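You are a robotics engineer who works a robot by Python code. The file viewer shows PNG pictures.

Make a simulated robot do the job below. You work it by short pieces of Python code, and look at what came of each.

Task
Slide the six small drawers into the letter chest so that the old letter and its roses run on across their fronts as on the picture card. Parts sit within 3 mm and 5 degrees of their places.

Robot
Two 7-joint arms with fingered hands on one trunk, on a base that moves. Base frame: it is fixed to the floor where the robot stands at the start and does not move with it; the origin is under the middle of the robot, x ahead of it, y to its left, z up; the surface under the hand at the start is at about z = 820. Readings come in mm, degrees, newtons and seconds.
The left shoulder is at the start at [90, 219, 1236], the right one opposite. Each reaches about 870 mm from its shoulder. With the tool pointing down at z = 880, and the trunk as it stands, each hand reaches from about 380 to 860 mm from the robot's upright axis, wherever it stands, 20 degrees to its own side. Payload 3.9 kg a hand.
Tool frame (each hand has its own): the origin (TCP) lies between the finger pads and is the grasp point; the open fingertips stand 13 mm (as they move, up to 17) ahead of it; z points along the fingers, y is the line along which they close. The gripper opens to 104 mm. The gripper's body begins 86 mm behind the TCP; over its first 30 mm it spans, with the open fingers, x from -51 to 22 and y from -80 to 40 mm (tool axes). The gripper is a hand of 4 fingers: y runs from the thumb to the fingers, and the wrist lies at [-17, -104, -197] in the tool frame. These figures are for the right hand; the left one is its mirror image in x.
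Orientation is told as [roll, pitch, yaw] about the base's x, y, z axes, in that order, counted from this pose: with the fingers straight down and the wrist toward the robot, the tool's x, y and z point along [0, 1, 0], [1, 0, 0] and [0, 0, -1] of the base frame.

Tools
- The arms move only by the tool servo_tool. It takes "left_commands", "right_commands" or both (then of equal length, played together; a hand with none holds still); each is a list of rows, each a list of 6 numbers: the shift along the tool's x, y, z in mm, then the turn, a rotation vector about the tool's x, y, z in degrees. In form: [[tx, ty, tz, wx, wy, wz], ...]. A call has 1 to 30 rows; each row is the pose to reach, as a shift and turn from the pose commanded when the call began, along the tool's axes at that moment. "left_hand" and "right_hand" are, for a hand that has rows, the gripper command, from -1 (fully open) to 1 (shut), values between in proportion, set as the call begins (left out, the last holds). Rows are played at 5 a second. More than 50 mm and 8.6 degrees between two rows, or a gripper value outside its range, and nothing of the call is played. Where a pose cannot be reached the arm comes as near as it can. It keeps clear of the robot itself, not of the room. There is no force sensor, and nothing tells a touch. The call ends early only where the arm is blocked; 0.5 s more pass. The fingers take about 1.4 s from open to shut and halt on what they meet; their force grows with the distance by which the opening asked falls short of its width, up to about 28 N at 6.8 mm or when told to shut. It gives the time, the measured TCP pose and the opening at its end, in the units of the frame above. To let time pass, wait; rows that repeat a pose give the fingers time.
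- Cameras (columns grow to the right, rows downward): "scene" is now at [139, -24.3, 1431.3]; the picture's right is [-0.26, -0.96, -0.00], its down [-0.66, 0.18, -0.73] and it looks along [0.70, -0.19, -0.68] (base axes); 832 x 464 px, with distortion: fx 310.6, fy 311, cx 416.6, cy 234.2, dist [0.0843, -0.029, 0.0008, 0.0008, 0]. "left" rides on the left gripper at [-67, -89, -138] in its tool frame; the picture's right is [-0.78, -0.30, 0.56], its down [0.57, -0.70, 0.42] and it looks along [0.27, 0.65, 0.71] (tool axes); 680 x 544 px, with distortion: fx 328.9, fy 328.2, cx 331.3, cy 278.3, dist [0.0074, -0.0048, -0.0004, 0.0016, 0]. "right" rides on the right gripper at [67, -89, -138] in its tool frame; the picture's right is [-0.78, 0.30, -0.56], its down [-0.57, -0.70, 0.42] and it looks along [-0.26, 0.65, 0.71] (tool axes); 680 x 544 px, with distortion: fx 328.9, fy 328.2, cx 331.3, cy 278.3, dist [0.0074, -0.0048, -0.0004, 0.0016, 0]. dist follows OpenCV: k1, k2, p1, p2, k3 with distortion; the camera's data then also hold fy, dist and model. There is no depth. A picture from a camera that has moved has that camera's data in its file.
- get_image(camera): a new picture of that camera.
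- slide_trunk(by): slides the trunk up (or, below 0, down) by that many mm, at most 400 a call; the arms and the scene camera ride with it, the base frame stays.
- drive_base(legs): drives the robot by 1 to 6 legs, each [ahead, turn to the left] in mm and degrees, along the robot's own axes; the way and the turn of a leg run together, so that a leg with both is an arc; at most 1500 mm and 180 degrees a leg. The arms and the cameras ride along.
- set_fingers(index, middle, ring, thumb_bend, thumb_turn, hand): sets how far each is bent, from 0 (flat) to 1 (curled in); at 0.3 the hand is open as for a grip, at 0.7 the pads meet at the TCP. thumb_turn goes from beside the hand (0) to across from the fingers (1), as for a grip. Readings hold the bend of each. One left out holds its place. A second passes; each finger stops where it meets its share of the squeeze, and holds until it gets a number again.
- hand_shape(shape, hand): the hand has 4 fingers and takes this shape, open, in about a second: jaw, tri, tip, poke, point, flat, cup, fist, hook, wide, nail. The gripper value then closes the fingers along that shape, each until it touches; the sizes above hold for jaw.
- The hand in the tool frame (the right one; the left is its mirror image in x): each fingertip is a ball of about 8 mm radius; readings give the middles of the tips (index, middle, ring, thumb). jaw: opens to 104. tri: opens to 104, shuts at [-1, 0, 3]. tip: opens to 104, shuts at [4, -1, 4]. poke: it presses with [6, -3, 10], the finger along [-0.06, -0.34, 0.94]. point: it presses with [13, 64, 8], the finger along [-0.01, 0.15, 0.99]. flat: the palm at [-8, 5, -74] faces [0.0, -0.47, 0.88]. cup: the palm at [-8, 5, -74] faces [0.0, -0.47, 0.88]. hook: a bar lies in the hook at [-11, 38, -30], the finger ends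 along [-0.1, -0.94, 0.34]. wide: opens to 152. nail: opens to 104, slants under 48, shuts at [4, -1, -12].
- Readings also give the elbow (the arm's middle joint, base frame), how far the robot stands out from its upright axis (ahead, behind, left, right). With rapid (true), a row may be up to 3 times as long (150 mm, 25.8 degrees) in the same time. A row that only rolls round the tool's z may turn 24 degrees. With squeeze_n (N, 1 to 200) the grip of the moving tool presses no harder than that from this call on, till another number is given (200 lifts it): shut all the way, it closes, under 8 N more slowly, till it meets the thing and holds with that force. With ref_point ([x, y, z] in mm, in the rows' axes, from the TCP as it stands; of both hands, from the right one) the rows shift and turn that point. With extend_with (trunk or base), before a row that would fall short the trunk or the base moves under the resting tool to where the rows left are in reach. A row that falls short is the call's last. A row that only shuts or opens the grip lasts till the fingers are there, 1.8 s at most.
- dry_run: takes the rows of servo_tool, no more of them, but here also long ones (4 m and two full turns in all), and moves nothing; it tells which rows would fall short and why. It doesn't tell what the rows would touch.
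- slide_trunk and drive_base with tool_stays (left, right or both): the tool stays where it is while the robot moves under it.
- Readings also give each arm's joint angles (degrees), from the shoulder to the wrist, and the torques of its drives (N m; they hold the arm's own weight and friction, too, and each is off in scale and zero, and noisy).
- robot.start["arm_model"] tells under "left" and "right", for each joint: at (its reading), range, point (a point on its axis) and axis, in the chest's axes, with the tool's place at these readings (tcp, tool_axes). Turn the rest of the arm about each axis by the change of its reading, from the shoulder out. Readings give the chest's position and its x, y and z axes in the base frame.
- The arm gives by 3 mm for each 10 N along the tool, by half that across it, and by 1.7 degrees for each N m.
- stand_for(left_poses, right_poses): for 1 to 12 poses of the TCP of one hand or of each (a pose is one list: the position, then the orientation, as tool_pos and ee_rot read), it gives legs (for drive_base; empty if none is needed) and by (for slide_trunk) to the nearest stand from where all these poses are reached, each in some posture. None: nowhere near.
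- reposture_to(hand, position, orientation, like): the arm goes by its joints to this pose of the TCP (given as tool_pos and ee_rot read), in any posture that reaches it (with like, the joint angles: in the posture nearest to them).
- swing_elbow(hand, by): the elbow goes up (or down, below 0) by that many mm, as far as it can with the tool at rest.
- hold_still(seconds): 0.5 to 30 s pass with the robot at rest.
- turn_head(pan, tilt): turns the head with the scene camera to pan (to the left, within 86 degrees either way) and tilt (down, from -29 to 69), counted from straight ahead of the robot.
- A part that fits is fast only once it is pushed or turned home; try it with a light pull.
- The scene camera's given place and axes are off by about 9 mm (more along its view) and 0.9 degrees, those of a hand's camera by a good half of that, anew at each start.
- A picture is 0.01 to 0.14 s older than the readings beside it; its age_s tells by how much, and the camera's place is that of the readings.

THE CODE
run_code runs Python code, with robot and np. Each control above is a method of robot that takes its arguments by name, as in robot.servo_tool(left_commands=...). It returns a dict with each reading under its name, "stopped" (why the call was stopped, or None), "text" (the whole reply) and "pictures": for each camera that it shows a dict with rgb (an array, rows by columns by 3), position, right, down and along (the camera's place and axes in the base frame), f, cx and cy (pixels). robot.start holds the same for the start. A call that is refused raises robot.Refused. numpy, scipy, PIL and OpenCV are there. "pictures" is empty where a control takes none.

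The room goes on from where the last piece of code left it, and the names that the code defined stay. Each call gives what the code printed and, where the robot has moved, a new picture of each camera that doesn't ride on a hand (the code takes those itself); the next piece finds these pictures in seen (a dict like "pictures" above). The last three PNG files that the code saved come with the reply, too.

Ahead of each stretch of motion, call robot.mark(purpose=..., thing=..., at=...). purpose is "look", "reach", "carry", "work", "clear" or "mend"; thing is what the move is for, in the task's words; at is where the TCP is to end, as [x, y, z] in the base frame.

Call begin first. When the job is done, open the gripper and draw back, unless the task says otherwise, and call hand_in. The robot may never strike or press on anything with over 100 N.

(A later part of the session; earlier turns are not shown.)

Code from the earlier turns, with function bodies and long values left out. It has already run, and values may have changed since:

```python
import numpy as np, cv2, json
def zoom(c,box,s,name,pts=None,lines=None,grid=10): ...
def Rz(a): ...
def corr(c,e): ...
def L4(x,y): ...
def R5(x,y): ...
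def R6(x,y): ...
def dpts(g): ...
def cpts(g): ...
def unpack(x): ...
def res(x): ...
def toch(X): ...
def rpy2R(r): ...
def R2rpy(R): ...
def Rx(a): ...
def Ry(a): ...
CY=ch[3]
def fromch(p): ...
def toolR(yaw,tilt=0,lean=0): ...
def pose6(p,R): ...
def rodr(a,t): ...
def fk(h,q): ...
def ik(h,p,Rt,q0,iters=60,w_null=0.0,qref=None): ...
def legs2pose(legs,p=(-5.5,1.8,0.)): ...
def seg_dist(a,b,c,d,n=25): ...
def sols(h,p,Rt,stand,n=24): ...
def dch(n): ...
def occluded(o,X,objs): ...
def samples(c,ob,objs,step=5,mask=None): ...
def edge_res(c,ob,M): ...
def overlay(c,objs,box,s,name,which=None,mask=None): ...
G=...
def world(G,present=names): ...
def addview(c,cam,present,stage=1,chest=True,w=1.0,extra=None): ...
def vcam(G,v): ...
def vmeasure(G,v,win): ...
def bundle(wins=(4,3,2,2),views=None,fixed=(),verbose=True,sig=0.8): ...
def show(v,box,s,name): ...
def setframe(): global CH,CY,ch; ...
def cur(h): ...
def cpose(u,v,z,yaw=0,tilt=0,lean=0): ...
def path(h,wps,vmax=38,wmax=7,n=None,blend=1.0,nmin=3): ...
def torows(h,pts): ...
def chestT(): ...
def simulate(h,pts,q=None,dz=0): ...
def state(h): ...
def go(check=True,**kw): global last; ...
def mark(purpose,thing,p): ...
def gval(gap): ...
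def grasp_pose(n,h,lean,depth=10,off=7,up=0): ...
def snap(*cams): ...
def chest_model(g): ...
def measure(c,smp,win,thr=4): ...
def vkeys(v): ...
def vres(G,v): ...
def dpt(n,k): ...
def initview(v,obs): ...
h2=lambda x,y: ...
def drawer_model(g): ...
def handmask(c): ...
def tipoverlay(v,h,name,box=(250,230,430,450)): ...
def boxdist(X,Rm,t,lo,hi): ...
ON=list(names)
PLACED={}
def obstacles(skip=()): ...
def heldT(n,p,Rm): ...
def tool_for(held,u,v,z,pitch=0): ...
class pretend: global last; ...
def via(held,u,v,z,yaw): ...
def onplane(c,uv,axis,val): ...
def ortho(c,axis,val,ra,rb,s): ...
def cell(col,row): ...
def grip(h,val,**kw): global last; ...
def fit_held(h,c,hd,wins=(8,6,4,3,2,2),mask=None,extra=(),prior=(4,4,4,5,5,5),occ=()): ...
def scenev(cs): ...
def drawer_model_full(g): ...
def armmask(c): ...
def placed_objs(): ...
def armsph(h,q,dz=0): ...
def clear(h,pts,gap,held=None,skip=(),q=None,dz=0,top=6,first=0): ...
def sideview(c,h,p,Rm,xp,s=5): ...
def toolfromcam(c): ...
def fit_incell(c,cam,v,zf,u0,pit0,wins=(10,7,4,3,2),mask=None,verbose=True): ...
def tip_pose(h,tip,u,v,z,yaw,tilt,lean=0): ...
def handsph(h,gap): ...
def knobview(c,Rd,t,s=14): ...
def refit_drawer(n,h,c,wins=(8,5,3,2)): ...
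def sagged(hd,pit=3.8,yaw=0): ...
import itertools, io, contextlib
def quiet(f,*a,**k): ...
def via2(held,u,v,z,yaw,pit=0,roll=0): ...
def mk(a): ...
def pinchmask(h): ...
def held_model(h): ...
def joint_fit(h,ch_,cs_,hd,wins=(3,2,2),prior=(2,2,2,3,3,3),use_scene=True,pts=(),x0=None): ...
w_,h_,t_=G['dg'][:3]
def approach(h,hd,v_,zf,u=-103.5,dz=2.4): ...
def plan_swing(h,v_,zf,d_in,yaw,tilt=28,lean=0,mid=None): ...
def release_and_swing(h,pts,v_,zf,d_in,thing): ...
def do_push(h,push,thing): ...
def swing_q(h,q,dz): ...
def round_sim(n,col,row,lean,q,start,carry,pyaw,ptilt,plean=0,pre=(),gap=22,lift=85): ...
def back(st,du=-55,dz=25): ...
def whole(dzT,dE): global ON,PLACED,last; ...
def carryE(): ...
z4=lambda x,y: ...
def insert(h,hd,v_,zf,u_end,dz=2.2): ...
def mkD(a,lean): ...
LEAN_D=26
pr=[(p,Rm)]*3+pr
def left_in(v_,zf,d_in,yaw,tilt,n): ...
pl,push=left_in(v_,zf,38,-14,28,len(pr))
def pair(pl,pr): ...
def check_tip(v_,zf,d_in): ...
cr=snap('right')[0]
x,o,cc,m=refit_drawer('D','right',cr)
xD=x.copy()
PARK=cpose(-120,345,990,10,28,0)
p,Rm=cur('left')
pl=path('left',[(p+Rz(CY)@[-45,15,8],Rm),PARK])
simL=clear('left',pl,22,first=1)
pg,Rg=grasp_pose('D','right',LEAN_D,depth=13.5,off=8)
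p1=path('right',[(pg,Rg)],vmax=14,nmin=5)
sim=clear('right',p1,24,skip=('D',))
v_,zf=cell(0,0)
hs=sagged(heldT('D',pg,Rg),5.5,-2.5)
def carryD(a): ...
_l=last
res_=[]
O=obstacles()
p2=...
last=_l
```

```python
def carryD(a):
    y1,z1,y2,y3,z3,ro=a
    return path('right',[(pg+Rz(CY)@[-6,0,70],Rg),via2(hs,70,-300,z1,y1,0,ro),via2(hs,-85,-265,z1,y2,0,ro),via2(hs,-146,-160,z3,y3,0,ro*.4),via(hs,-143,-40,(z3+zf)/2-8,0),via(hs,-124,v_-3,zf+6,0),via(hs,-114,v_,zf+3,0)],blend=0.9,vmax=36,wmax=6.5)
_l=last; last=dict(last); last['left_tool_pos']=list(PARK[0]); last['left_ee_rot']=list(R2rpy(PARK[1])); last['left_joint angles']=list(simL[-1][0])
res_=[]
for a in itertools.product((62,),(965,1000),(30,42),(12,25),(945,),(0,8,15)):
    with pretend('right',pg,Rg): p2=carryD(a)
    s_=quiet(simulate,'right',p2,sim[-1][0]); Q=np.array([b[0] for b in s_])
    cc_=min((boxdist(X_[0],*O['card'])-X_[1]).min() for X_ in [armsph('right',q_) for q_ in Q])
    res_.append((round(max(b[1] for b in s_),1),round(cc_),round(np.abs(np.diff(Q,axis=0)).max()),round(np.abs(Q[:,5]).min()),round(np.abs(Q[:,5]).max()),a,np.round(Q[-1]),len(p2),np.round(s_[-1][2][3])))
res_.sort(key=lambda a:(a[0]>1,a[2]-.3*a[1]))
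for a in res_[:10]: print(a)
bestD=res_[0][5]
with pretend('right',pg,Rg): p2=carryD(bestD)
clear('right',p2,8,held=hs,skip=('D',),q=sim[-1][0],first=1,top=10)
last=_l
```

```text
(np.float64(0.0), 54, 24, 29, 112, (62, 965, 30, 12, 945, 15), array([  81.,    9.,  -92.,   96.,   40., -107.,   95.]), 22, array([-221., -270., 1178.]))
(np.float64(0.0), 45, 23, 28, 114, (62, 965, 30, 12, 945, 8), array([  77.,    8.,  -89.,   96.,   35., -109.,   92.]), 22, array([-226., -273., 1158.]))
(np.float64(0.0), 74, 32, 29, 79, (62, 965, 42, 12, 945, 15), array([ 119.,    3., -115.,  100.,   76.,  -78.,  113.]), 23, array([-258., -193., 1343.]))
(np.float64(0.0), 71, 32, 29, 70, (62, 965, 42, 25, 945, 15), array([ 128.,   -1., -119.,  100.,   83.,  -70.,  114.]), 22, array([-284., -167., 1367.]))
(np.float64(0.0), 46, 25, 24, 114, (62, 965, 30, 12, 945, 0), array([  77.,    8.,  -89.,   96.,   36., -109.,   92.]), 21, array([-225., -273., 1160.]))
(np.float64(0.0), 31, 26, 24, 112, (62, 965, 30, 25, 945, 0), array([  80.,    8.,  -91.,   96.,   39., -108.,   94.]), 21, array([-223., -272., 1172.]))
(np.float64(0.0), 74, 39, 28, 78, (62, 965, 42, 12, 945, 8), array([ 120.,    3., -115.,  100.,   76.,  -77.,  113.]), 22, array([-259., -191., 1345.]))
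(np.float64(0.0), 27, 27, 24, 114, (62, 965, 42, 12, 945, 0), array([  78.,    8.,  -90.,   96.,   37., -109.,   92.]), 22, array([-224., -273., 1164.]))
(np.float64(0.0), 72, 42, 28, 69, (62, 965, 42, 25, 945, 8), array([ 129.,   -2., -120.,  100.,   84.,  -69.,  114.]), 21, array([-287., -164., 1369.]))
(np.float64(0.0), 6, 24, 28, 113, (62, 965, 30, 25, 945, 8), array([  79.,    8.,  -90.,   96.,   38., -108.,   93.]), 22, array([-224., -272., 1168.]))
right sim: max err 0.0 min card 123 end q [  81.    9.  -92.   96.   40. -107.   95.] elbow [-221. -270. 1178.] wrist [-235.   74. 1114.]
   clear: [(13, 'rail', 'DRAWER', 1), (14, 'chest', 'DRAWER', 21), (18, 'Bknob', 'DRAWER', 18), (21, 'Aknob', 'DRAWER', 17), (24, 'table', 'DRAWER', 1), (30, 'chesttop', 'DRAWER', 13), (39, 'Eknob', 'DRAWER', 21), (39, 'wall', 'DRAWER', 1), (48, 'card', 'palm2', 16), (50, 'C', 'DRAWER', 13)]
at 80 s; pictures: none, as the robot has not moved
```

```python
for a in [(62,965,42,12,945,15),(62,965,30,12,945,15),(62,965,30,25,945,8)]:
    with pretend('right',pg,Rg): p2=carryD(a)
    s_=quiet(simulate,'right',p2,sim[-1][0]); print(a)
    for b,(pp,_) in zip(s_,p2):
        X_,r__=armsph('right',b[0]); d=boxdist(X_,*O['card'])-r__
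        print('  ',np.round(b[0]),'tcp',np.round(toch(pp)[0]),'elbow',np.round(b[2][3]),round(d.min()),d.argmin())
```

```text
(62, 965, 42, 12, 945, 15)
   [ 68.  42. -69.  54. 114. -44. -86.] tcp [ 170. -293.  894.] elbow [-244. -448. 1175.] 95 9
   [ 69.  45. -70.  59. 113. -44. -82.] tcp [ 168. -293.  918.] elbow [-247. -460. 1188.] 110 9
   [ 71.  50. -71.  65. 113. -44. -76.] tcp [ 160. -293.  948.] elbow [-253. -477. 1206.] 133 9
   [ 72.  55. -73.  73. 112. -43. -66.] tcp [ 144. -295.  969.] elbow [-265. -497. 1222.] 156 9
   [ 74.  61. -75.  82. 111. -40. -55.] tcp [ 123. -296.  985.] elbow [-279. -516. 1238.] 177 7
   [ 75.  66. -77.  89. 110. -38. -45.] tcp [ 101. -298. 1001.] elbow [-295. -532. 1254.] 193 11
   [ 77.  72. -80.  97. 106. -36. -33.] tcp [  77. -298. 1014.] elbow [-312. -546. 1269.] 197 12
   [ 80.  77. -84. 107.  97. -32. -18.] tcp [  47. -294. 1019.] elbow [-333. -560. 1284.] 188 13
   [ 81.  83. -89. 118.  81. -29.   2.] tcp [  12. -286. 1019.] elbow [-355. -573. 1294.] 163 17
   [ 79.  87. -90. 127.  65. -30.  20.] tcp [ -23. -279. 1019.] elbow [-376. -583. 1296.] 128 17
   [ 76.  91. -89. 135.  51. -33.  35.] tcp [ -56. -271. 1019.] elbow [-393. -591. 1294.] 104 17
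   [ 74.  90. -88. 141.  40. -41.  49.] tcp [ -82. -257. 1017.] elbow [-393. -592. 1288.] 90 17
   [ 82.  86. -99. 143.  31. -50.  64.] tcp [ -97. -236. 1014.] elbow [-369. -579. 1296.] 82 17
   [ 114.   73. -131.  144.   25.  -52.   89.] tcp [-110. -213. 1010.] elbow [-330. -524. 1373.] 80 17
   [ 128.   57. -140.  144.   29.  -55.  108.] tcp [-124. -190. 1005.] elbow [-306. -447. 1428.] 85 17
   [ 129.   47. -134.  143.   40.  -62.  116.] tcp [-136. -167. 1001.] elbow [-288. -395. 1437.] 88 17
   [ 128.   37. -127.  139.   51.  -68.  119.] tcp [-142. -138.  994.] elbow [-274. -348. 1432.] 85 17
   [ 127.   28. -122.  133.   60.  -72.  120.] tcp [-142. -105.  983.] elbow [-264. -304. 1419.] 76 17
   [ 125.   20. -118.  124.   67.  -75.  120.] tcp [-141.  -71.  973.] elbow [-259. -263. 1401.] 74 17
   [ 123.   12. -115.  115.   73.  -78.  118.] tcp [-137.  -38.  962.] elbow [-258. -229. 1381.] 86 17
   [ 121.    6. -114.  107.   75.  -79.  116.] tcp [-127.  -10.  951.] elbow [-258. -205. 1360.] 102 17
   [ 120.    3. -114.  101.   76.  -78.  114.] tcp [-117.    5.  943.] elbow [-258. -194. 1347.] 110 16
   [ 119.    3. -115.  100.   76.  -78.  113.] tcp [-111.    8.  941.] elbow [-258. -193. 1343.] 110 16
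(62, 965, 30, 12, 945, 15)
   [ 68.  42. -69.  54. 114. -44. -86.] tcp [ 170. -293.  894.] elbow [-244. -448. 1175.] 95 9
   [ 69.  45. -70.  59. 113. -44. -82.] tcp [ 168. -293.  918.] elbow [-247. -460. 1188.] 111 9
   [ 71.  50. -71.  66. 113. -44. -76.] tcp [ 160. -293.  949.] elbow [-254. -477. 1206.] 133 9
   [ 72.  56. -73.  74. 112. -42. -66.] tcp [ 143. -295.  970.] elbow [-266. -498. 1223.] 157 9
   [ 74.  61. -75.  82. 111. -40. -55.] tcp [ 121. -296.  986.] elbow [-280. -517. 1239.] 178 7
   [ 76.  67. -77.  90. 109. -38. -44.] tcp [ 100. -298. 1002.] elbow [-296. -533. 1255.] 193 11
   [ 78.  72. -80.  98. 105. -35. -31.] tcp [  76. -298. 1015.] elbow [-314. -547. 1271.] 197 12
   [ 81.  78. -86. 109.  93. -31. -12.] tcp [  47. -294. 1019.] elbow [-335. -561. 1287.] 185 14
   [ 82.  83. -91. 119.  73. -29.  12.] tcp [  15. -288. 1019.] elbow [-355. -572. 1295.] 154 17
   [ 79.  86. -91. 127.  56. -32.  33.] tcp [ -17. -281. 1019.] elbow [-372. -582. 1293.] 121 17
   [ 76.  89. -90. 135.  44. -39.  48.] tcp [ -49. -275. 1019.] elbow [-385. -589. 1291.] 100 17
   [ 74.  88. -89. 141.  36. -48.  60.] tcp [ -77. -262. 1018.] elbow [-384. -589. 1286.] 88 17
   [ 81.  82. -96. 144.  30. -59.  72.] tcp [ -98. -236. 1013.] elbow [-355. -573. 1289.] 81 17
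   [ 60.  68. -76. 144.  26. -81.  70.] tcp [-116. -205. 1008.] elbow [-322. -554. 1206.] 78 17
   [ 63.  57. -80. 142.  24. -95.  76.] tcp [-132. -174. 1002.] elbow [-284. -513. 1183.] 77 17
   [  66.   45.  -82.  137.   24. -105.   82.] tcp [-141. -141.  994.] elbow [-255. -464. 1166.] 74 17
   [  68.   35.  -84.  129.   26. -111.   85.] tcp [-142. -107.  984.] elbow [-237. -416. 1154.] 63 13
   [  79.   27.  -90.  122.   37. -110.   96.] tcp [-141.  -73.  973.] elbow [-215. -364. 1194.] 64 15
   [  80.   19.  -90.  113.   39. -112.   97.] tcp [-137.  -39.  962.] elbow [-214. -321. 1185.] 58 14
   [  81.   12.  -91.  104.   40. -110.   96.] tcp [-127.  -10.  951.] elbow [-218. -289. 1180.] 55 13
   [  81.    9.  -91.   98.   40. -108.   95.] tcp [-117.    5.  943.] elbow [-221. -273. 1178.] 54 13
   [  81.    9.  -92.   96.   40. -107.   95.] tcp [-111.    8.  941.] elbow [-221. -270. 1178.] 54 13
(62, 965, 30, 25, 945, 8)
   [ 68.  42. -69.  54. 114. -44. -86.] tcp [ 170. -293.  894.] elbow [-244. -448. 1175.] 95 9
   [ 69.  45. -70.  59. 113. -44. -82.] tcp [ 168. -293.  918.] elbow [-247. -460. 1188.] 110 9
   [ 71.  51. -71.  67. 113. -43. -75.] tcp [ 159. -293.  949.] elbow [-255. -479. 1207.] 134 9
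   [ 73.  58. -74.  78. 110. -39. -64.] tcp [ 139. -294.  972.] elbow [-271. -505. 1227.] 163 7
   [ 75.  65. -79.  89. 105. -35. -49.] tcp [ 113. -295.  990.] elbow [-291. -528. 1248.] 183 11
   [ 78.  71. -83.  99.  99. -31. -33.] tcp [  87. -296. 1008.] elbow [-311. -546. 1269.] 186 12
   [ 80.  77. -88. 109.  85. -28. -13.] tcp [  59. -293. 1018.] elbow [-332. -559. 1284.] 176 14
   [ 80.  81. -91. 118.  65. -28.  11.] tcp [  29. -287. 1020.] elbow [-350. -570. 1289.] 148 17
   [ 77.  84. -89. 126.  49. -33.  29.] tcp [  -2. -281. 1020.] elbow [-364. -579. 1285.] 118 17
   [ 74.  86. -88. 133.  39. -41.  43.] tcp [ -33. -274. 1020.] elbow [-374. -585. 1281.] 97 17
   [ 72.  87. -87. 139.  33. -50.  54.] tcp [ -63. -266. 1019.] elbow [-377. -587. 1278.] 85 17
   [ 71.  84. -87. 143.  28. -59.  61.] tcp [ -88. -249. 1017.] elbow [-365. -582. 1270.] 79 17
   [ 48.  70. -64. 144.  24. -77.  54.] tcp [-106. -221. 1012.] elbow [-350. -569. 1176.] 76 17
   [ 47.  59. -66. 143.  18. -88.  55.] tcp [-124. -191. 1006.] elbow [-327. -540. 1138.] 72 11
   [ 50.  50. -71. 141.  14. -97.  59.] tcp [-138. -160. 1000.] elbow [-302. -504. 1119.] 51 10
   [  53.   40.  -75.  136.   12. -105.   63.] tcp [-144. -130.  992.] elbow [-278. -460. 1103.] 34 10
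   [  55.   30.  -77.  127.   12. -112.   69.] tcp [-143.  -99.  982.] elbow [-263. -411. 1092.] 6 9
   [  77.   27.  -90.  122.   34. -110.   92.] tcp [-141.  -68.  972.] elbow [-217. -364. 1184.] 60 15
   [  77.   18.  -89.  112.   36. -113.   94.] tcp [-137.  -37.  961.] elbow [-217. -321. 1173.] 53 14
   [  78.   12.  -90.  103.   37. -112.   95.] tcp [-127.  -10.  951.] elbow [-220. -290. 1168.] 50 13
   [  79.    9.  -90.   98.   38. -109.   94.] tcp [-117.    5.  943.] elbow [-223. -275. 1167.] 49 13
   [  79.    8.  -90.   96.   38. -108.   93.] tcp [-111.    8.  941.] elbow [-224. -272. 1168.] 49 13
at 80 s; pictures: none, as the robot has not moved
```

```python
def carryD(a):
    y1,z1,y2,z3,ro=a
    return path('right',[(pg+Rz(CY)@[-6,0,70],Rg),via2(hs,85,-300,z1,y1,0,ro),via2(hs,-60,-255,z1,y2,0,ro),via2(hs,-146,-165,z3,0,0,ro*.4),via(hs,-143,-40,(z3+zf)/2-8,0),via(hs,-124,v_-3,zf+6,0),via(hs,-114,v_,zf+3,0)],blend=0.9,vmax=38,wmax=7)
_l=last; last=dict(last); last['left_tool_pos']=list(PARK[0]); last['left_ee_rot']=list(R2rpy(PARK[1])); last['left_joint angles']=list(simL[-1][0])
res_=[]
for a in itertools.product((45,60),(955,985),(5,15),(945,),(0,8,14)):
    with pretend('right',pg,Rg): p2=carryD(a)
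    s_=quiet(simulate,'right',p2,sim[-1][0]); Q=np.array([b[0] for b in s_])
    cc_=min((boxdist(X_[0],*O['card'])-X_[1]).min() for X_ in [armsph('right',q_) for q_ in Q])
    res_.append((round(max(b[1] for b in s_),1),round(cc_),round(np.abs(np.diff(Q,axis=0)).max()),round(np.abs(Q[:,5]).min()),round(np.abs(Q[:,5]).max()),round(Q[:,3].max()),a,np.round(Q[-1]),len(p2),np.round(s_[-1][2][3])))
res_.sort(key=lambda a:(a[0]>1,a[2]-.3*a[1]))
for a in res_[:12]: print(a)
bestD=res_[0][6]
with pretend('right',pg,Rg): p2=carryD(bestD)
clear('right',p2,8,held=hs,skip=('D',),q=sim[-1][0],first=1,top=10)
last=_l
```

```text
(np.float64(0.0), 68, 18, 31, 108, 140, (45, 985, 5, 945, 14), array([  88.,    9.,  -96.,   97.,   47., -103.,   99.]), 25, array([-217., -263., 1209.]))
(np.float64(0.0), 61, 18, 28, 111, 140, (45, 985, 15, 945, 8), array([  85.,    9.,  -94.,   97.,   44., -105.,   97.]), 23, array([-219., -267., 1195.]))
(np.float64(0.0), 67, 20, 31, 108, 141, (45, 985, 15, 945, 14), array([  87.,    9.,  -95.,   97.,   46., -104.,   99.]), 23, array([-218., -264., 1207.]))
(np.float64(0.0), 63, 19, 28, 110, 139, (45, 955, 5, 945, 14), array([  85.,    9.,  -94.,   97.,   44., -105.,   97.]), 24, array([-218., -266., 1198.]))
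(np.float64(0.0), 63, 19, 28, 110, 138, (45, 985, 5, 945, 8), array([  85.,    9.,  -94.,   97.,   45., -105.,   98.]), 24, array([-218., -266., 1198.]))
(np.float64(0.0), 67, 21, 31, 109, 140, (60, 985, 5, 945, 14), array([  87.,    9.,  -95.,   97.,   46., -104.,   99.]), 25, array([-218., -264., 1207.]))
(np.float64(0.0), 62, 20, 28, 110, 140, (45, 955, 15, 945, 14), array([  85.,    9.,  -94.,   97.,   44., -105.,   97.]), 23, array([-219., -267., 1195.]))
(np.float64(0.0), 66, 22, 32, 109, 141, (60, 985, 15, 945, 14), array([  87.,    9.,  -95.,   97.,   46., -104.,   98.]), 23, array([-218., -265., 1204.]))
(np.float64(0.0), 56, 20, 26, 113, 137, (45, 955, 5, 945, 8), array([  82.,    9.,  -92.,   97.,   41., -107.,   95.]), 24, array([-220., -269., 1183.]))
(np.float64(0.0), 62, 22, 30, 110, 138, (60, 985, 5, 945, 8), array([  85.,    9.,  -94.,   97.,   44., -105.,   97.]), 24, array([-218., -267., 1197.]))
(np.float64(0.0), 55, 20, 26, 113, 138, (45, 955, 15, 945, 8), array([  82.,    9.,  -92.,   96.,   41., -107.,   95.]), 23, array([-221., -270., 1180.]))
(np.float64(0.0), 61, 22, 30, 111, 140, (60, 985, 15, 945, 8), array([  84.,    9.,  -94.,   97.,   44., -105.,   97.]), 23, array([-219., -267., 1194.]))
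right sim: max err 0.0 min card 137 end q [  88.    9.  -96.   97.   47. -103.   99.] elbow [-217. -263. 1209.] wrist [-235.   74. 1114.]
   clear: [(13, 'rail', 'DRAWER', 1), (14, 'chest', 'DRAWER', 24), (19, 'Bknob', 'DRAWER', 21), (22, 'Aknob', 'DRAWER', 20), (24, 'table', 'DRAWER', 1), (30, 'chesttop', 'DRAWER', 17), (39, 'Eknob', 'DRAWER', 24), (39, 'wall', 'DRAWER', 1), (51, 'C', 'DRAWER', 17), (51, 'card', 'DRAWER', 19)]
at 80 s; pictures: none, as the robot has not moved
```

```python
bestD=(45,985,15,945,8)
mark('reach','the bottom middle drawer (red rose); the left hand draws back',pg)
p1=path('right',[(pg,Rg)],vmax=14,n=7); n=len(pl)
go(left=pl,right=[cur('right')]*(n-len(p1))+p1); print('err',(cur('right')[0]-pg)@Rz(CY))
grip('right',1)
pg,Rg=cur('right'); hd0=heldT('D',pg,Rg); hs=sagged(hd0,5.5,-2.5); ON.remove('D')
mark('carry','the bottom middle drawer (red rose)',tool_for(hs,-60,v_,zf+2)[0])
p2=carryD(bestD); p2=p2+[p2[-1]]
clear('right',p2,8,held=hs,first=1,top=6)
go(right=p2); print('err',(cur('right')[0]-p2[-1][0])@Rz(CY))
cr,cs=snap('right','scene')
def rawview(h,c,hs):
    p,Rm=cur(h); o=(Rm@hs[0],p+Rm@hs[1],*held_model(h))
    overlay(corr(c,G['e_'+h]),[o,world(G,[])['ch']],(180,130,460,450),4,'a.png',mask=pinchmask(h))
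rawview('right',cr,hs)
```

```text
t 82.8 stopped None
left tcp(ch) [-121.82  346.82  988.4 ] rpy [ -0.2  -27.5   10.63] gap 23.9 q [  65.1  125.8 -112.8  123.9  -52.2  -24.8  152.8] elbow [-561.  377. 1335.] card 386 trunk 1225.0 
   tips [[-8.3, 19.2, 3.8], [10.9, 19.0, 4.4], [29.9, -7.1, -53.2], [0.4, -20.4, 2.2]] bend [0.61, 0.61, 0.95, 0.6, 1.0]
right tcp(ch) [ 170.92 -293.03  881.3 ] rpy [-26.     0.2   85.03] gap 23.7 q [ 66.4  40.9 -67.6  52.5 112.9 -44.3 -86.7] elbow [-243. -445. 1164.] card 145 trunk 1225.0 
   tips [[9.8, 19.9, 3.8], [-10.6, 19.8, 4.5], [-30.2, -7.6, -54.7], [-0.3, -20.3, 3.0]] bend [0.6, 0.61, 0.95, 0.6, 1.0]
err [ 0.18 -0.22 -2.41]
t 83.6 None
right tcp(ch) [ 170.71 -292.79  880.8 ] rpy [-26.     0.3   85.03] gap 11.5 q [ 66.4  40.9 -67.7  52.6 112.9 -44.2 -86.6] elbow [-243. -445. 1164.] card 145 trunk 1225.0 
   tips [[7.8, 9.6, 5.2], [-11.3, 10.9, 4.2], [-30.2, -7.6, -54.7], [0.4, -20.0, 3.5]] bend [0.67, 0.67, 0.95, 0.62, 1.0]
right sim: max err 0.0 min card 126 end q [  83.    9.  -93.   97.   42. -106.   96.] elbow [-218. -269. 1185.] wrist [-234.   74. 1112.]
   clear: [(13, 'rail', 'DRAWER', 1), (14, 'chest', 'DRAWER', 23), (19, 'Bknob', 'DRAWER', 19), (22, 'Aknob', 'DRAWER', 18), (25, 'chesttop', 'DRAWER', 14), (25, 'table', 'DRAWER', 1)]
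t 88.9 stopped None
right tcp(ch) [-111.08    6.09  941.6 ] rpy [-26.    -4.9    2.63] gap 5.4 q [  95.2    9.6 -100.1   99.2   54.6  -97.9  103.6] elbow [-215. -258. 1246.] card 154 trunk 1225.5 
   tips [[7.3, 5.5, 3.4], [-11.1, 7.5, 3.1], [-29.5, -4.4, -64.1], [0.7, -11.5, 0.9]] bend [0.71, 0.71, 1.0, 0.64, 1.0]
err [-0.73 -1.93  3.34]
at 89 s; pictures: scene, a.png
```

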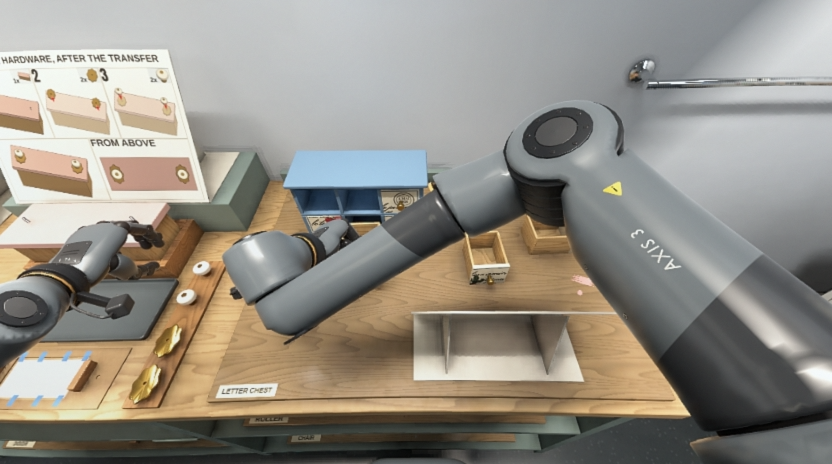

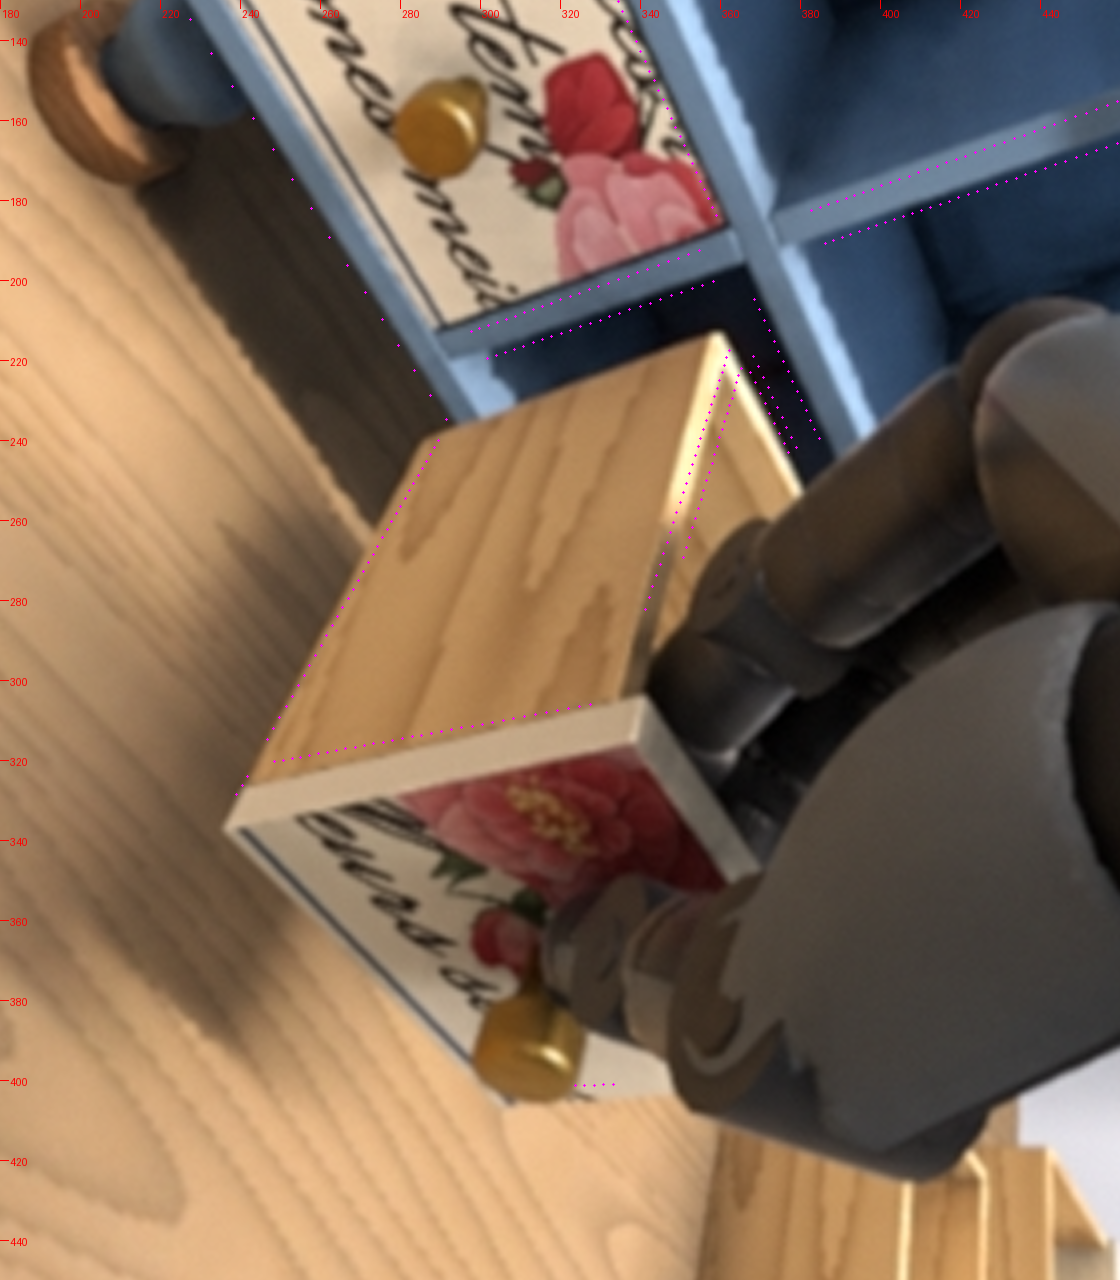

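```python
hd,o,cams,ms=joint_fit('right',cr,cs,hs,prior=(3,3,3,4,4,4),pts=[((t_,w_/2,h_),z4(644,697)),((0,w_/2,h_),z4(637,740)),((0,w_/2,0),z4(224,829)),((99,36.5,61.5),z4(719,331))])
hd,o,cams,ms=joint_fit('right',cr,cs,hd,wins=(2,2)); print('cell',v_,zf)
overlay(cams[0],[o,world(G,[])['ch']],(212,170,412,430),4,'a.png',mask=ms[0])
for t in last['right_fingertips']: print('tip in drawer frame',(np.array(t)-hd[1])@hd[0])
```

```text
held change [-2.5  -0.27 -0.01 -1.43  2.24  0.6 ] +- [0.44 0.38 0.47 0.18 0.22 0.17] cam [-1.98  1.55  1.74 -0.06  0.26  0.05] {(0, 'held'): 92, (0, 'ch'): 201, (1, 'held'): 11, (1, 'ch'): 75} med 0.14 [-0.04 -0.14 -1.16  0.97 -0.45  0.77 -0.41  0.11]
  drawer(ch) front-bottom [-119.51   -3.36  890.69] rear-bottom [-19.61  -2.15 886.24] roll,pitch,yaw [-1.18  2.55  0.69]
held change [-0.07 -0.03 -0.18 -0.03 -0.12 -0.01] +- [0.44 0.37 0.51 0.19 0.27 0.18] cam [-2.04  1.63  1.66 -0.05  0.27  0.05] {(0, 'held'): 92, (0, 'ch'): 203, (1, 'held'): 11, (1, 'ch'): 75} med 0.14 []
  drawer(ch) front-bottom [-119.48   -3.41  890.5 ] rear-bottom [-19.58  -2.22 886.26] roll,pitch,yaw [-1.21  2.43  0.69]
cell 0.0 884.1353231016011
tip in drawer frame [12.41 13.7  46.2 ]
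tip in drawer frame [13.89 -2.83 54.4 ]
tip in drawer frame [ -7.08   8.07 121.02]
tip in drawer frame [-4.93  8.22 49.02]
at 89 s; pictures: a.png
```

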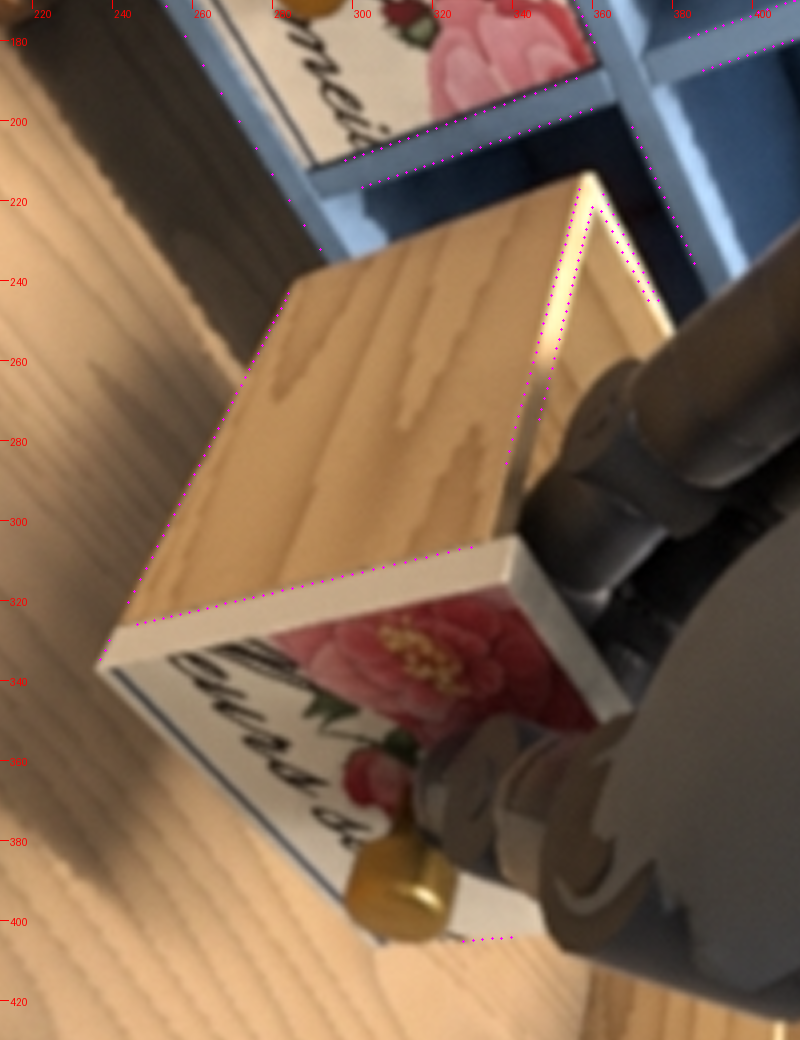

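```python
hd,o=approach('right',hd,v_,zf,u=-104.5)
```

```text
t 89.9 stopped None
right tcp(ch) [-97.76   9.65 939.3 ] rpy [-24.6   -7.6    1.93] gap 5.4 q [  94.8    9.  -101.3   97.4   52.   -96.9  105.1] elbow [-215. -254. 1244.] card 149 trunk 1225.5 
   tips [[7.3, 5.5, 3.4], [-11.1, 7.5, 3.1], [-29.5, -4.4, -64.1], [0.7, -11.5, 0.9]] bend [0.71, 0.71, 1.0, 0.64, 1.0]
held change [-0.44 -0.23 -0.44 -0.07  0.02 -0.08] +- [0.38 0.32 0.45 0.17 0.25 0.16] cam [-2.03  1.8   1.45  0.03  0.31  0.16] {(0, 'held'): 90, (0, 'ch'): 205, (1, 'held'): 12, (1, 'ch'): 71} med 0.12 []
  drawer(ch) front-bottom [-104.33    1.27  887.19] rear-bottom [ -4.33   1.43 887.54] roll,pitch,yaw [ 0.19 -0.2   0.09]
cell 0.0 884.14
at 90 s; pictures: scene, a.png
```

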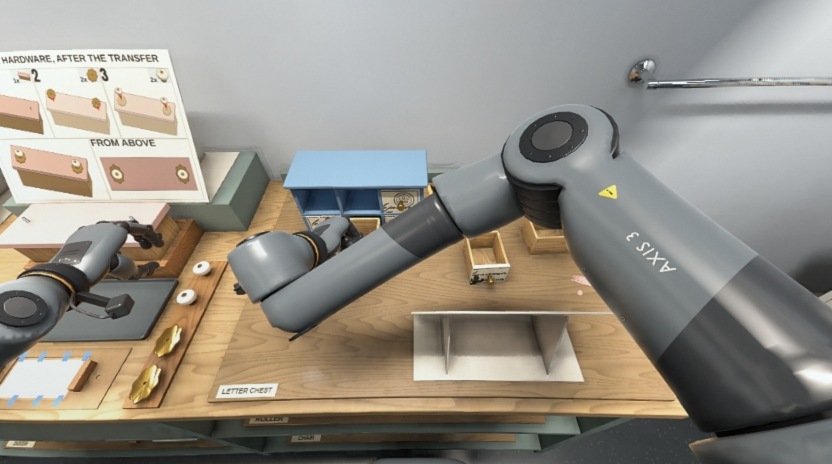

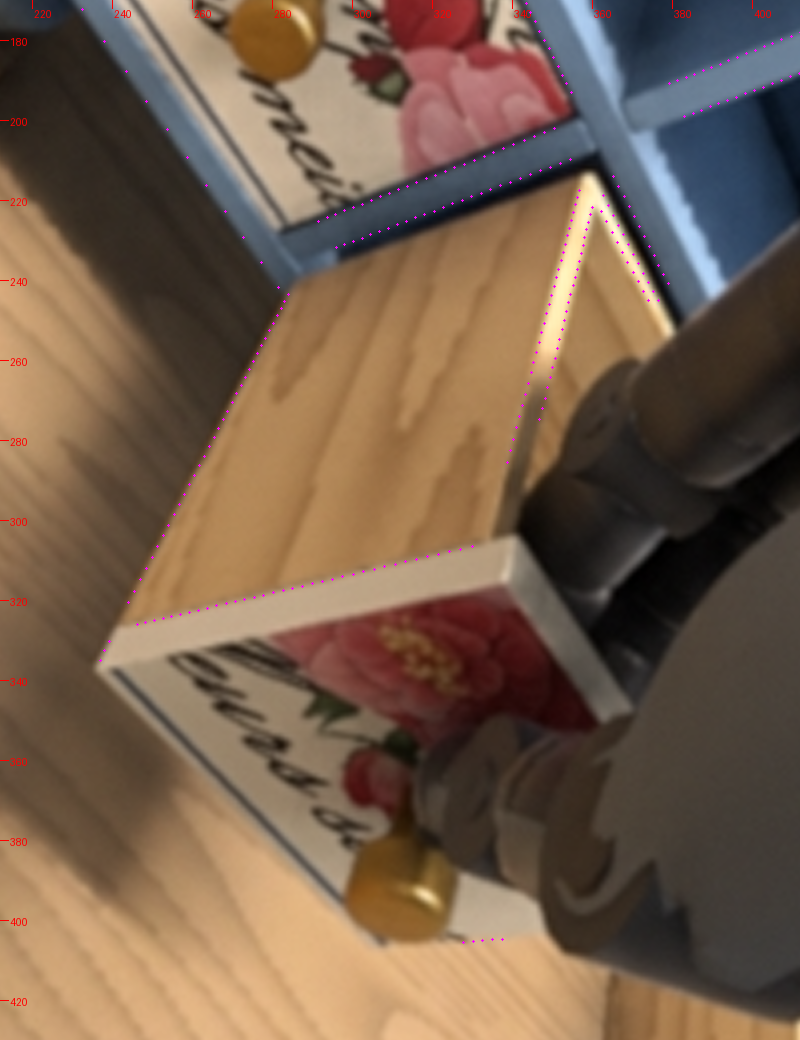

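```python
insert('right',hd,v_,zf,-61)
```

```text
right sim: max err 0.0 min card 150 end q [  95.    9. -102.   90.   52.  -92.  100.] elbow [-216. -252. 1242.] wrist [-184.   71. 1108.]
   clear: [(4, 'chest', 'm2', 6), (19, 'chesttop', 'r2', 6), (50, 'Eknob', 'i1', 6), (63, 'Aknob', 'r1', 6)]
t 92.0 stopped None
right tcp(ch) [-52.79   7.47 937.9 ] rpy [-24.7   -7.5    1.83] gap 5.4 q [  94.4    8.9 -102.1   89.8   51.4  -91.9   99.6] elbow [-218. -256. 1242.] card 158 trunk 1226.7 
   tips [[7.3, 5.5, 3.4], [-11.1, 7.5, 3.1], [-29.5, -4.4, -64.1], [0.7, -11.5, 0.9]] bend [0.71, 0.71, 1.0, 0.64, 1.0]
err [ 1.45 -1.07  0.11]
at 92 s; pictures: scene, a.png
```

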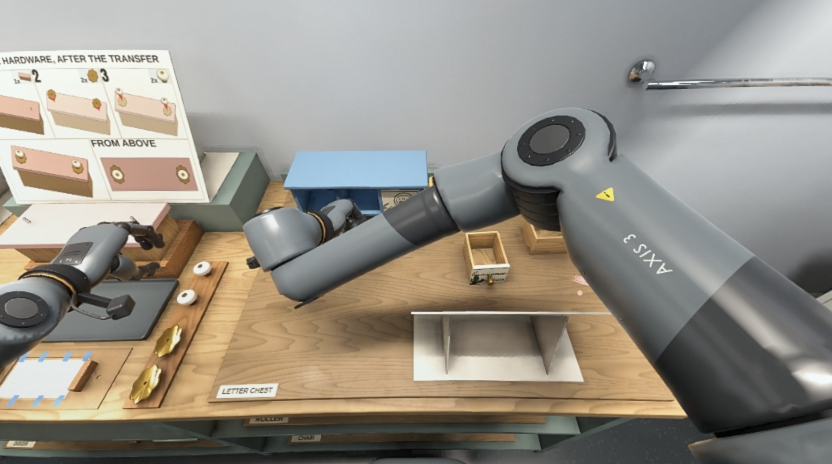

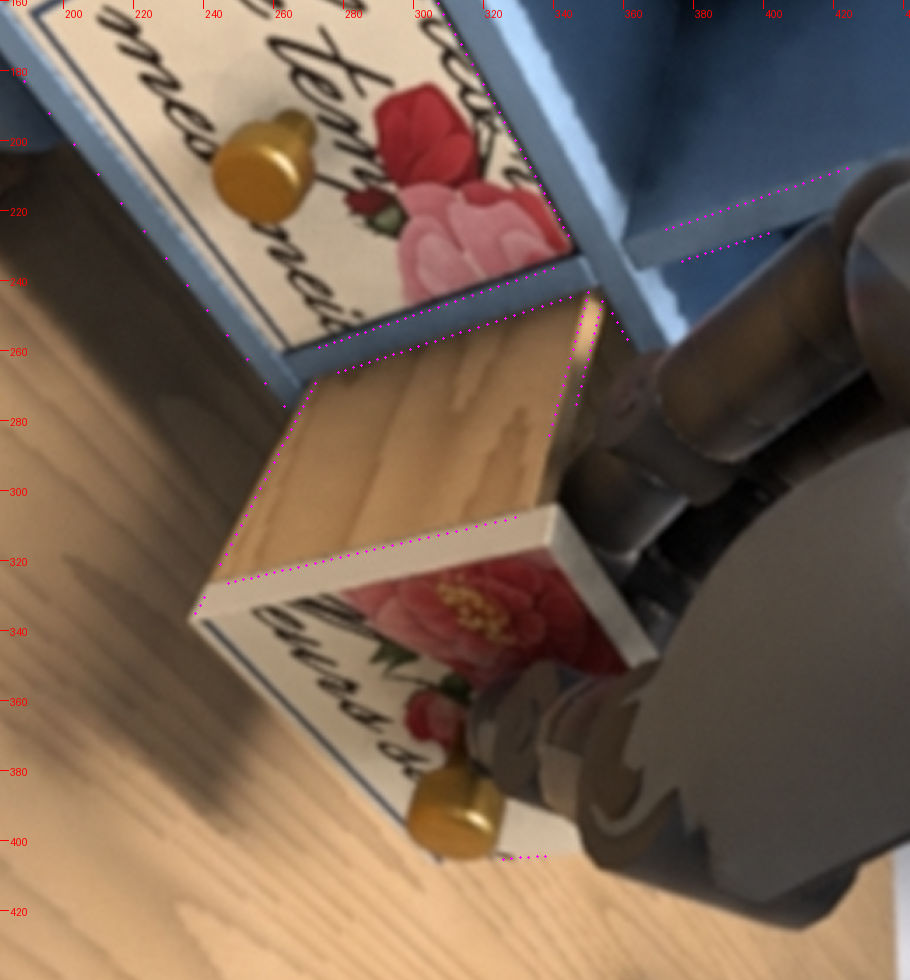

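```python
p,Rm=cur('right'); res_=[]; O=obstacles()
def mkF(a,lean):
    pg,Rg=grasp_pose('F','right',lean,depth=11.5,off=8)
    y1,l1,z1,y2,l2,z2=a
    return path('right',[(p+Rz(CY)@[-12,0,32],Rm),cpose(-95,-60,1005,y1*.4,0,(l1+20)/2),cpose(-70,-220,z1,y1,0,l1),cpose(0,-420,z2,y2,0,l2),(pg+[0,0,42],Rg)],vmax=40,wmax=7.5,blend=1.0)
for lean in (12,):
  for a in itertools.product((20,45),(0,10),(1005,),(65,85),(0,10),(975,1005)):
    pts=mkF(a,lean); s_=quiet(simulate,'right',pts); Q=np.array([b[0] for b in s_])
    cc_=min((boxdist(X_[0],*O['card'])-X_[1]).min() for X_ in [armsph('right',q_) for q_ in Q])
    res_.append((round(max(b[1] for b in s_),1),round(cc_),round(np.abs(np.diff(Q,axis=0)).max()),round(np.abs(Q[:,5]).min()),round(Q[:,3].max()),a,lean,np.round(Q[-1]),len(pts),np.round(s_[-1][2][3])))
res_.sort(key=lambda a:(a[0]>1,a[2]))
for a in res_[:8]: print(a)
```

```text
(np.float64(0.0), 87, 18, 29, 133, (45, 0, 1005, 65, 10, 975), 12, array([  71.,   75.,  -85.,   73.,  141.,  -63., -103.]), 20, array([-330., -561., 1256.]))
(np.float64(0.0), 87, 18, 30, 133, (45, 0, 1005, 65, 10, 1005), 12, array([  72.,   75.,  -86.,   73.,  142.,  -62., -103.]), 20, array([-329., -561., 1258.]))
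(np.float64(0.0), 87, 21, 30, 133, (45, 0, 1005, 65, 0, 975), 12, array([  70.,   75.,  -83.,   73.,  140.,  -63., -102.]), 20, array([-331., -562., 1254.]))
(np.float64(0.0), 87, 21, 31, 133, (45, 0, 1005, 65, 0, 1005), 12, array([  71.,   75.,  -84.,   73.,  141.,  -63., -102.]), 20, array([-330., -562., 1255.]))
(np.float64(0.0), 88, 23, 31, 135, (20, 0, 1005, 85, 0, 1005), 12, array([  70.,   75.,  -83.,   73.,  140.,  -63., -102.]), 21, array([-331., -562., 1254.]))
(np.float64(0.0), 88, 23, 29, 135, (20, 0, 1005, 85, 10, 1005), 12, array([  72.,   75.,  -86.,   73.,  142.,  -62., -103.]), 21, array([-329., -561., 1258.]))
(np.float64(0.0), 87, 23, 28, 135, (45, 10, 1005, 65, 10, 1005), 12, array([  75.,   75.,  -91.,   72.,  145.,  -62., -105.]), 19, array([-325., -558., 1265.]))
(np.float64(0.0), 87, 24, 29, 134, (45, 10, 1005, 65, 0, 1005), 12, array([  74.,   75.,  -89.,   73.,  144.,  -62., -104.]), 20, array([-327., -559., 1262.]))
at 92 s; pictures: none, as the robot has not moved
```

```python
LEAN_F=9
pg,Rg=grasp_pose('F','right',LEAN_F,depth=11.5,off=8)
pr=[(p,Rm)]*3+mkF((45,0,1005,65,6,985),LEAN_F)
simR=clear('right',pr,24,first=4)
pl,push=left_in(v_,zf,39,-26,28,len(pr))
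pair(pl,pr); simL=clear('left',pl,22,top=7)
with pretend('left',*pl[-1]): clear('left',path('left',push,vmax=12),22,q=simL[-1][0])
print(len(pr),robot.dry_run(left_commands=torows('left',pl),right_commands=torows('right',pr))['text'])
```

```text
right sim: max err 0.0 min card 157 end q [  72.   73.  -85.   70.  141.  -66. -101.] elbow [-321. -555. 1253.] wrist [   5. -578. 1125.]
   clear: [(13, 'chest', 'm2', 4), (18, 'F', 'i0', 22), (19, 'chesttop', 'm2', 5), (33, 'Aknob', 'm2', 8), (45, 'Fknob', 't0', 22), (73, 'Eknob', 'i0', 4)]
arm to arm [116. 116. 116. 111. 112. 133. 169. 213. 264. 299. 326. 326. 326. 326. 326. 326. 327. 327. 328. 328. 328. 328. 328.]
left sim: max err 0.0 min card 203 end q [  68.   76. -120.  127.  -45.  -49.  129.] elbow [-343.  359. 1233.] wrist [-286.   94. 1022.]
   clear: [(-34, 'otherarm', 'palm', 17), (46, 'table', 't0', 22), (61, 'pink', 'm0', 0), (86, 'Eknob', 'm2', 19), (88, 'cardback', 'cam', 22), (89, 'chest', 'm2', 22), (97, 'card', 'cam', 22)]
left sim: max err 0.0 min card 201 end q [  73.   72. -115.  116.  -39.  -39.  132.] elbow [-320.  343. 1241.] wrist [-205.   94. 1033.]
   clear: [(-43, 'otherarm', 'palm', 6), (8, 'chest', 'm2', 8), (42, 'Eknob', 'r1', 8), (45, 'chesttop', 'r2', 8), (47, 'table', 't0', 0), (53, 'Bknob', 'i0', 8)]
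23 every row is in reach
left fingertips at the last pose, as now bent (base frame): [[584.0, -98.0, 902.0], [598.0, -85.0, 902.0], [578.0, -35.0, 941.0], [566.0, -66.0, 886.0]]
right fingertips at the last pose, as now bent (base frame): [[528.0, -562.0, 923.0], [545.0, -567.0, 927.0], [550.0, -580.0, 996.0], [529.0, -581.0, 927.0]]
at 92 s; pictures: scene
```

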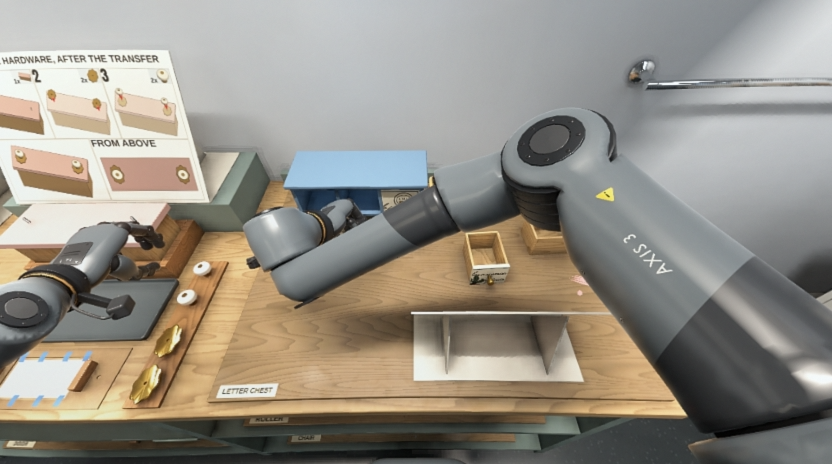

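```python
mark('reach','the top left drawer; left hand to the knob of the bottom middle drawer',pg)
go(left=pl,right=pr,right_hand=gval(26))
check_tip(v_,zf,39)
cr=snap('right')[0]
xF,o,cc,m=refit_drawer('F','right',cr)
overlay(cc,[o],(100,130,500,500),2.5,'b.png',mask=m)
```

```text
t 97.9 stopped None
left tcp(ch) [-127.03    0.73  896.4 ] rpy [ -0.   -27.9  -26.37] gap 23.7 q [  64.5   76.4 -117.   126.2  -46.6  -47.   128.7] elbow [-350.  362. 1231.] card 206 trunk 1233.5 
   tips [[-8.3, 19.2, 3.8], [10.9, 19.0, 4.4], [29.9, -7.1, -53.2], [0.4, -20.4, 2.2]] bend [0.61, 0.61, 0.95, 0.6, 1.0]
right tcp(ch) [  10.82 -471.5   929.  ] rpy [-9.    0.   93.13] gap 27.2 q [ 68.1  73.2 -80.   71.  137.9 -66.1 -99.5] elbow [-324. -560. 1252.] card 245 trunk 1233.5 
   tips [[8.7, 21.1, 4.5], [-11.1, 20.4, 4.4], [-30.3, -6.6, -54.4], [-0.5, -22.1, 3.1]] bend [0.6, 0.6, 0.95, 0.6, 1.0]
u,pitch,dv,dz [-60.84  -9.08   0.02  -0.02] cam [ 0.15  0.29 -0.74 -0.03 -0.03  0.05] 38 71 0.15
tip [[-105.3     2.13  901.4 ]] knob [[-84.     0.02 903.81]]
F shift(ch) [-1.8   2.22  0.08] yaw 0.06 99 0.13
at 98 s; pictures: scene, a.png, b.png
```

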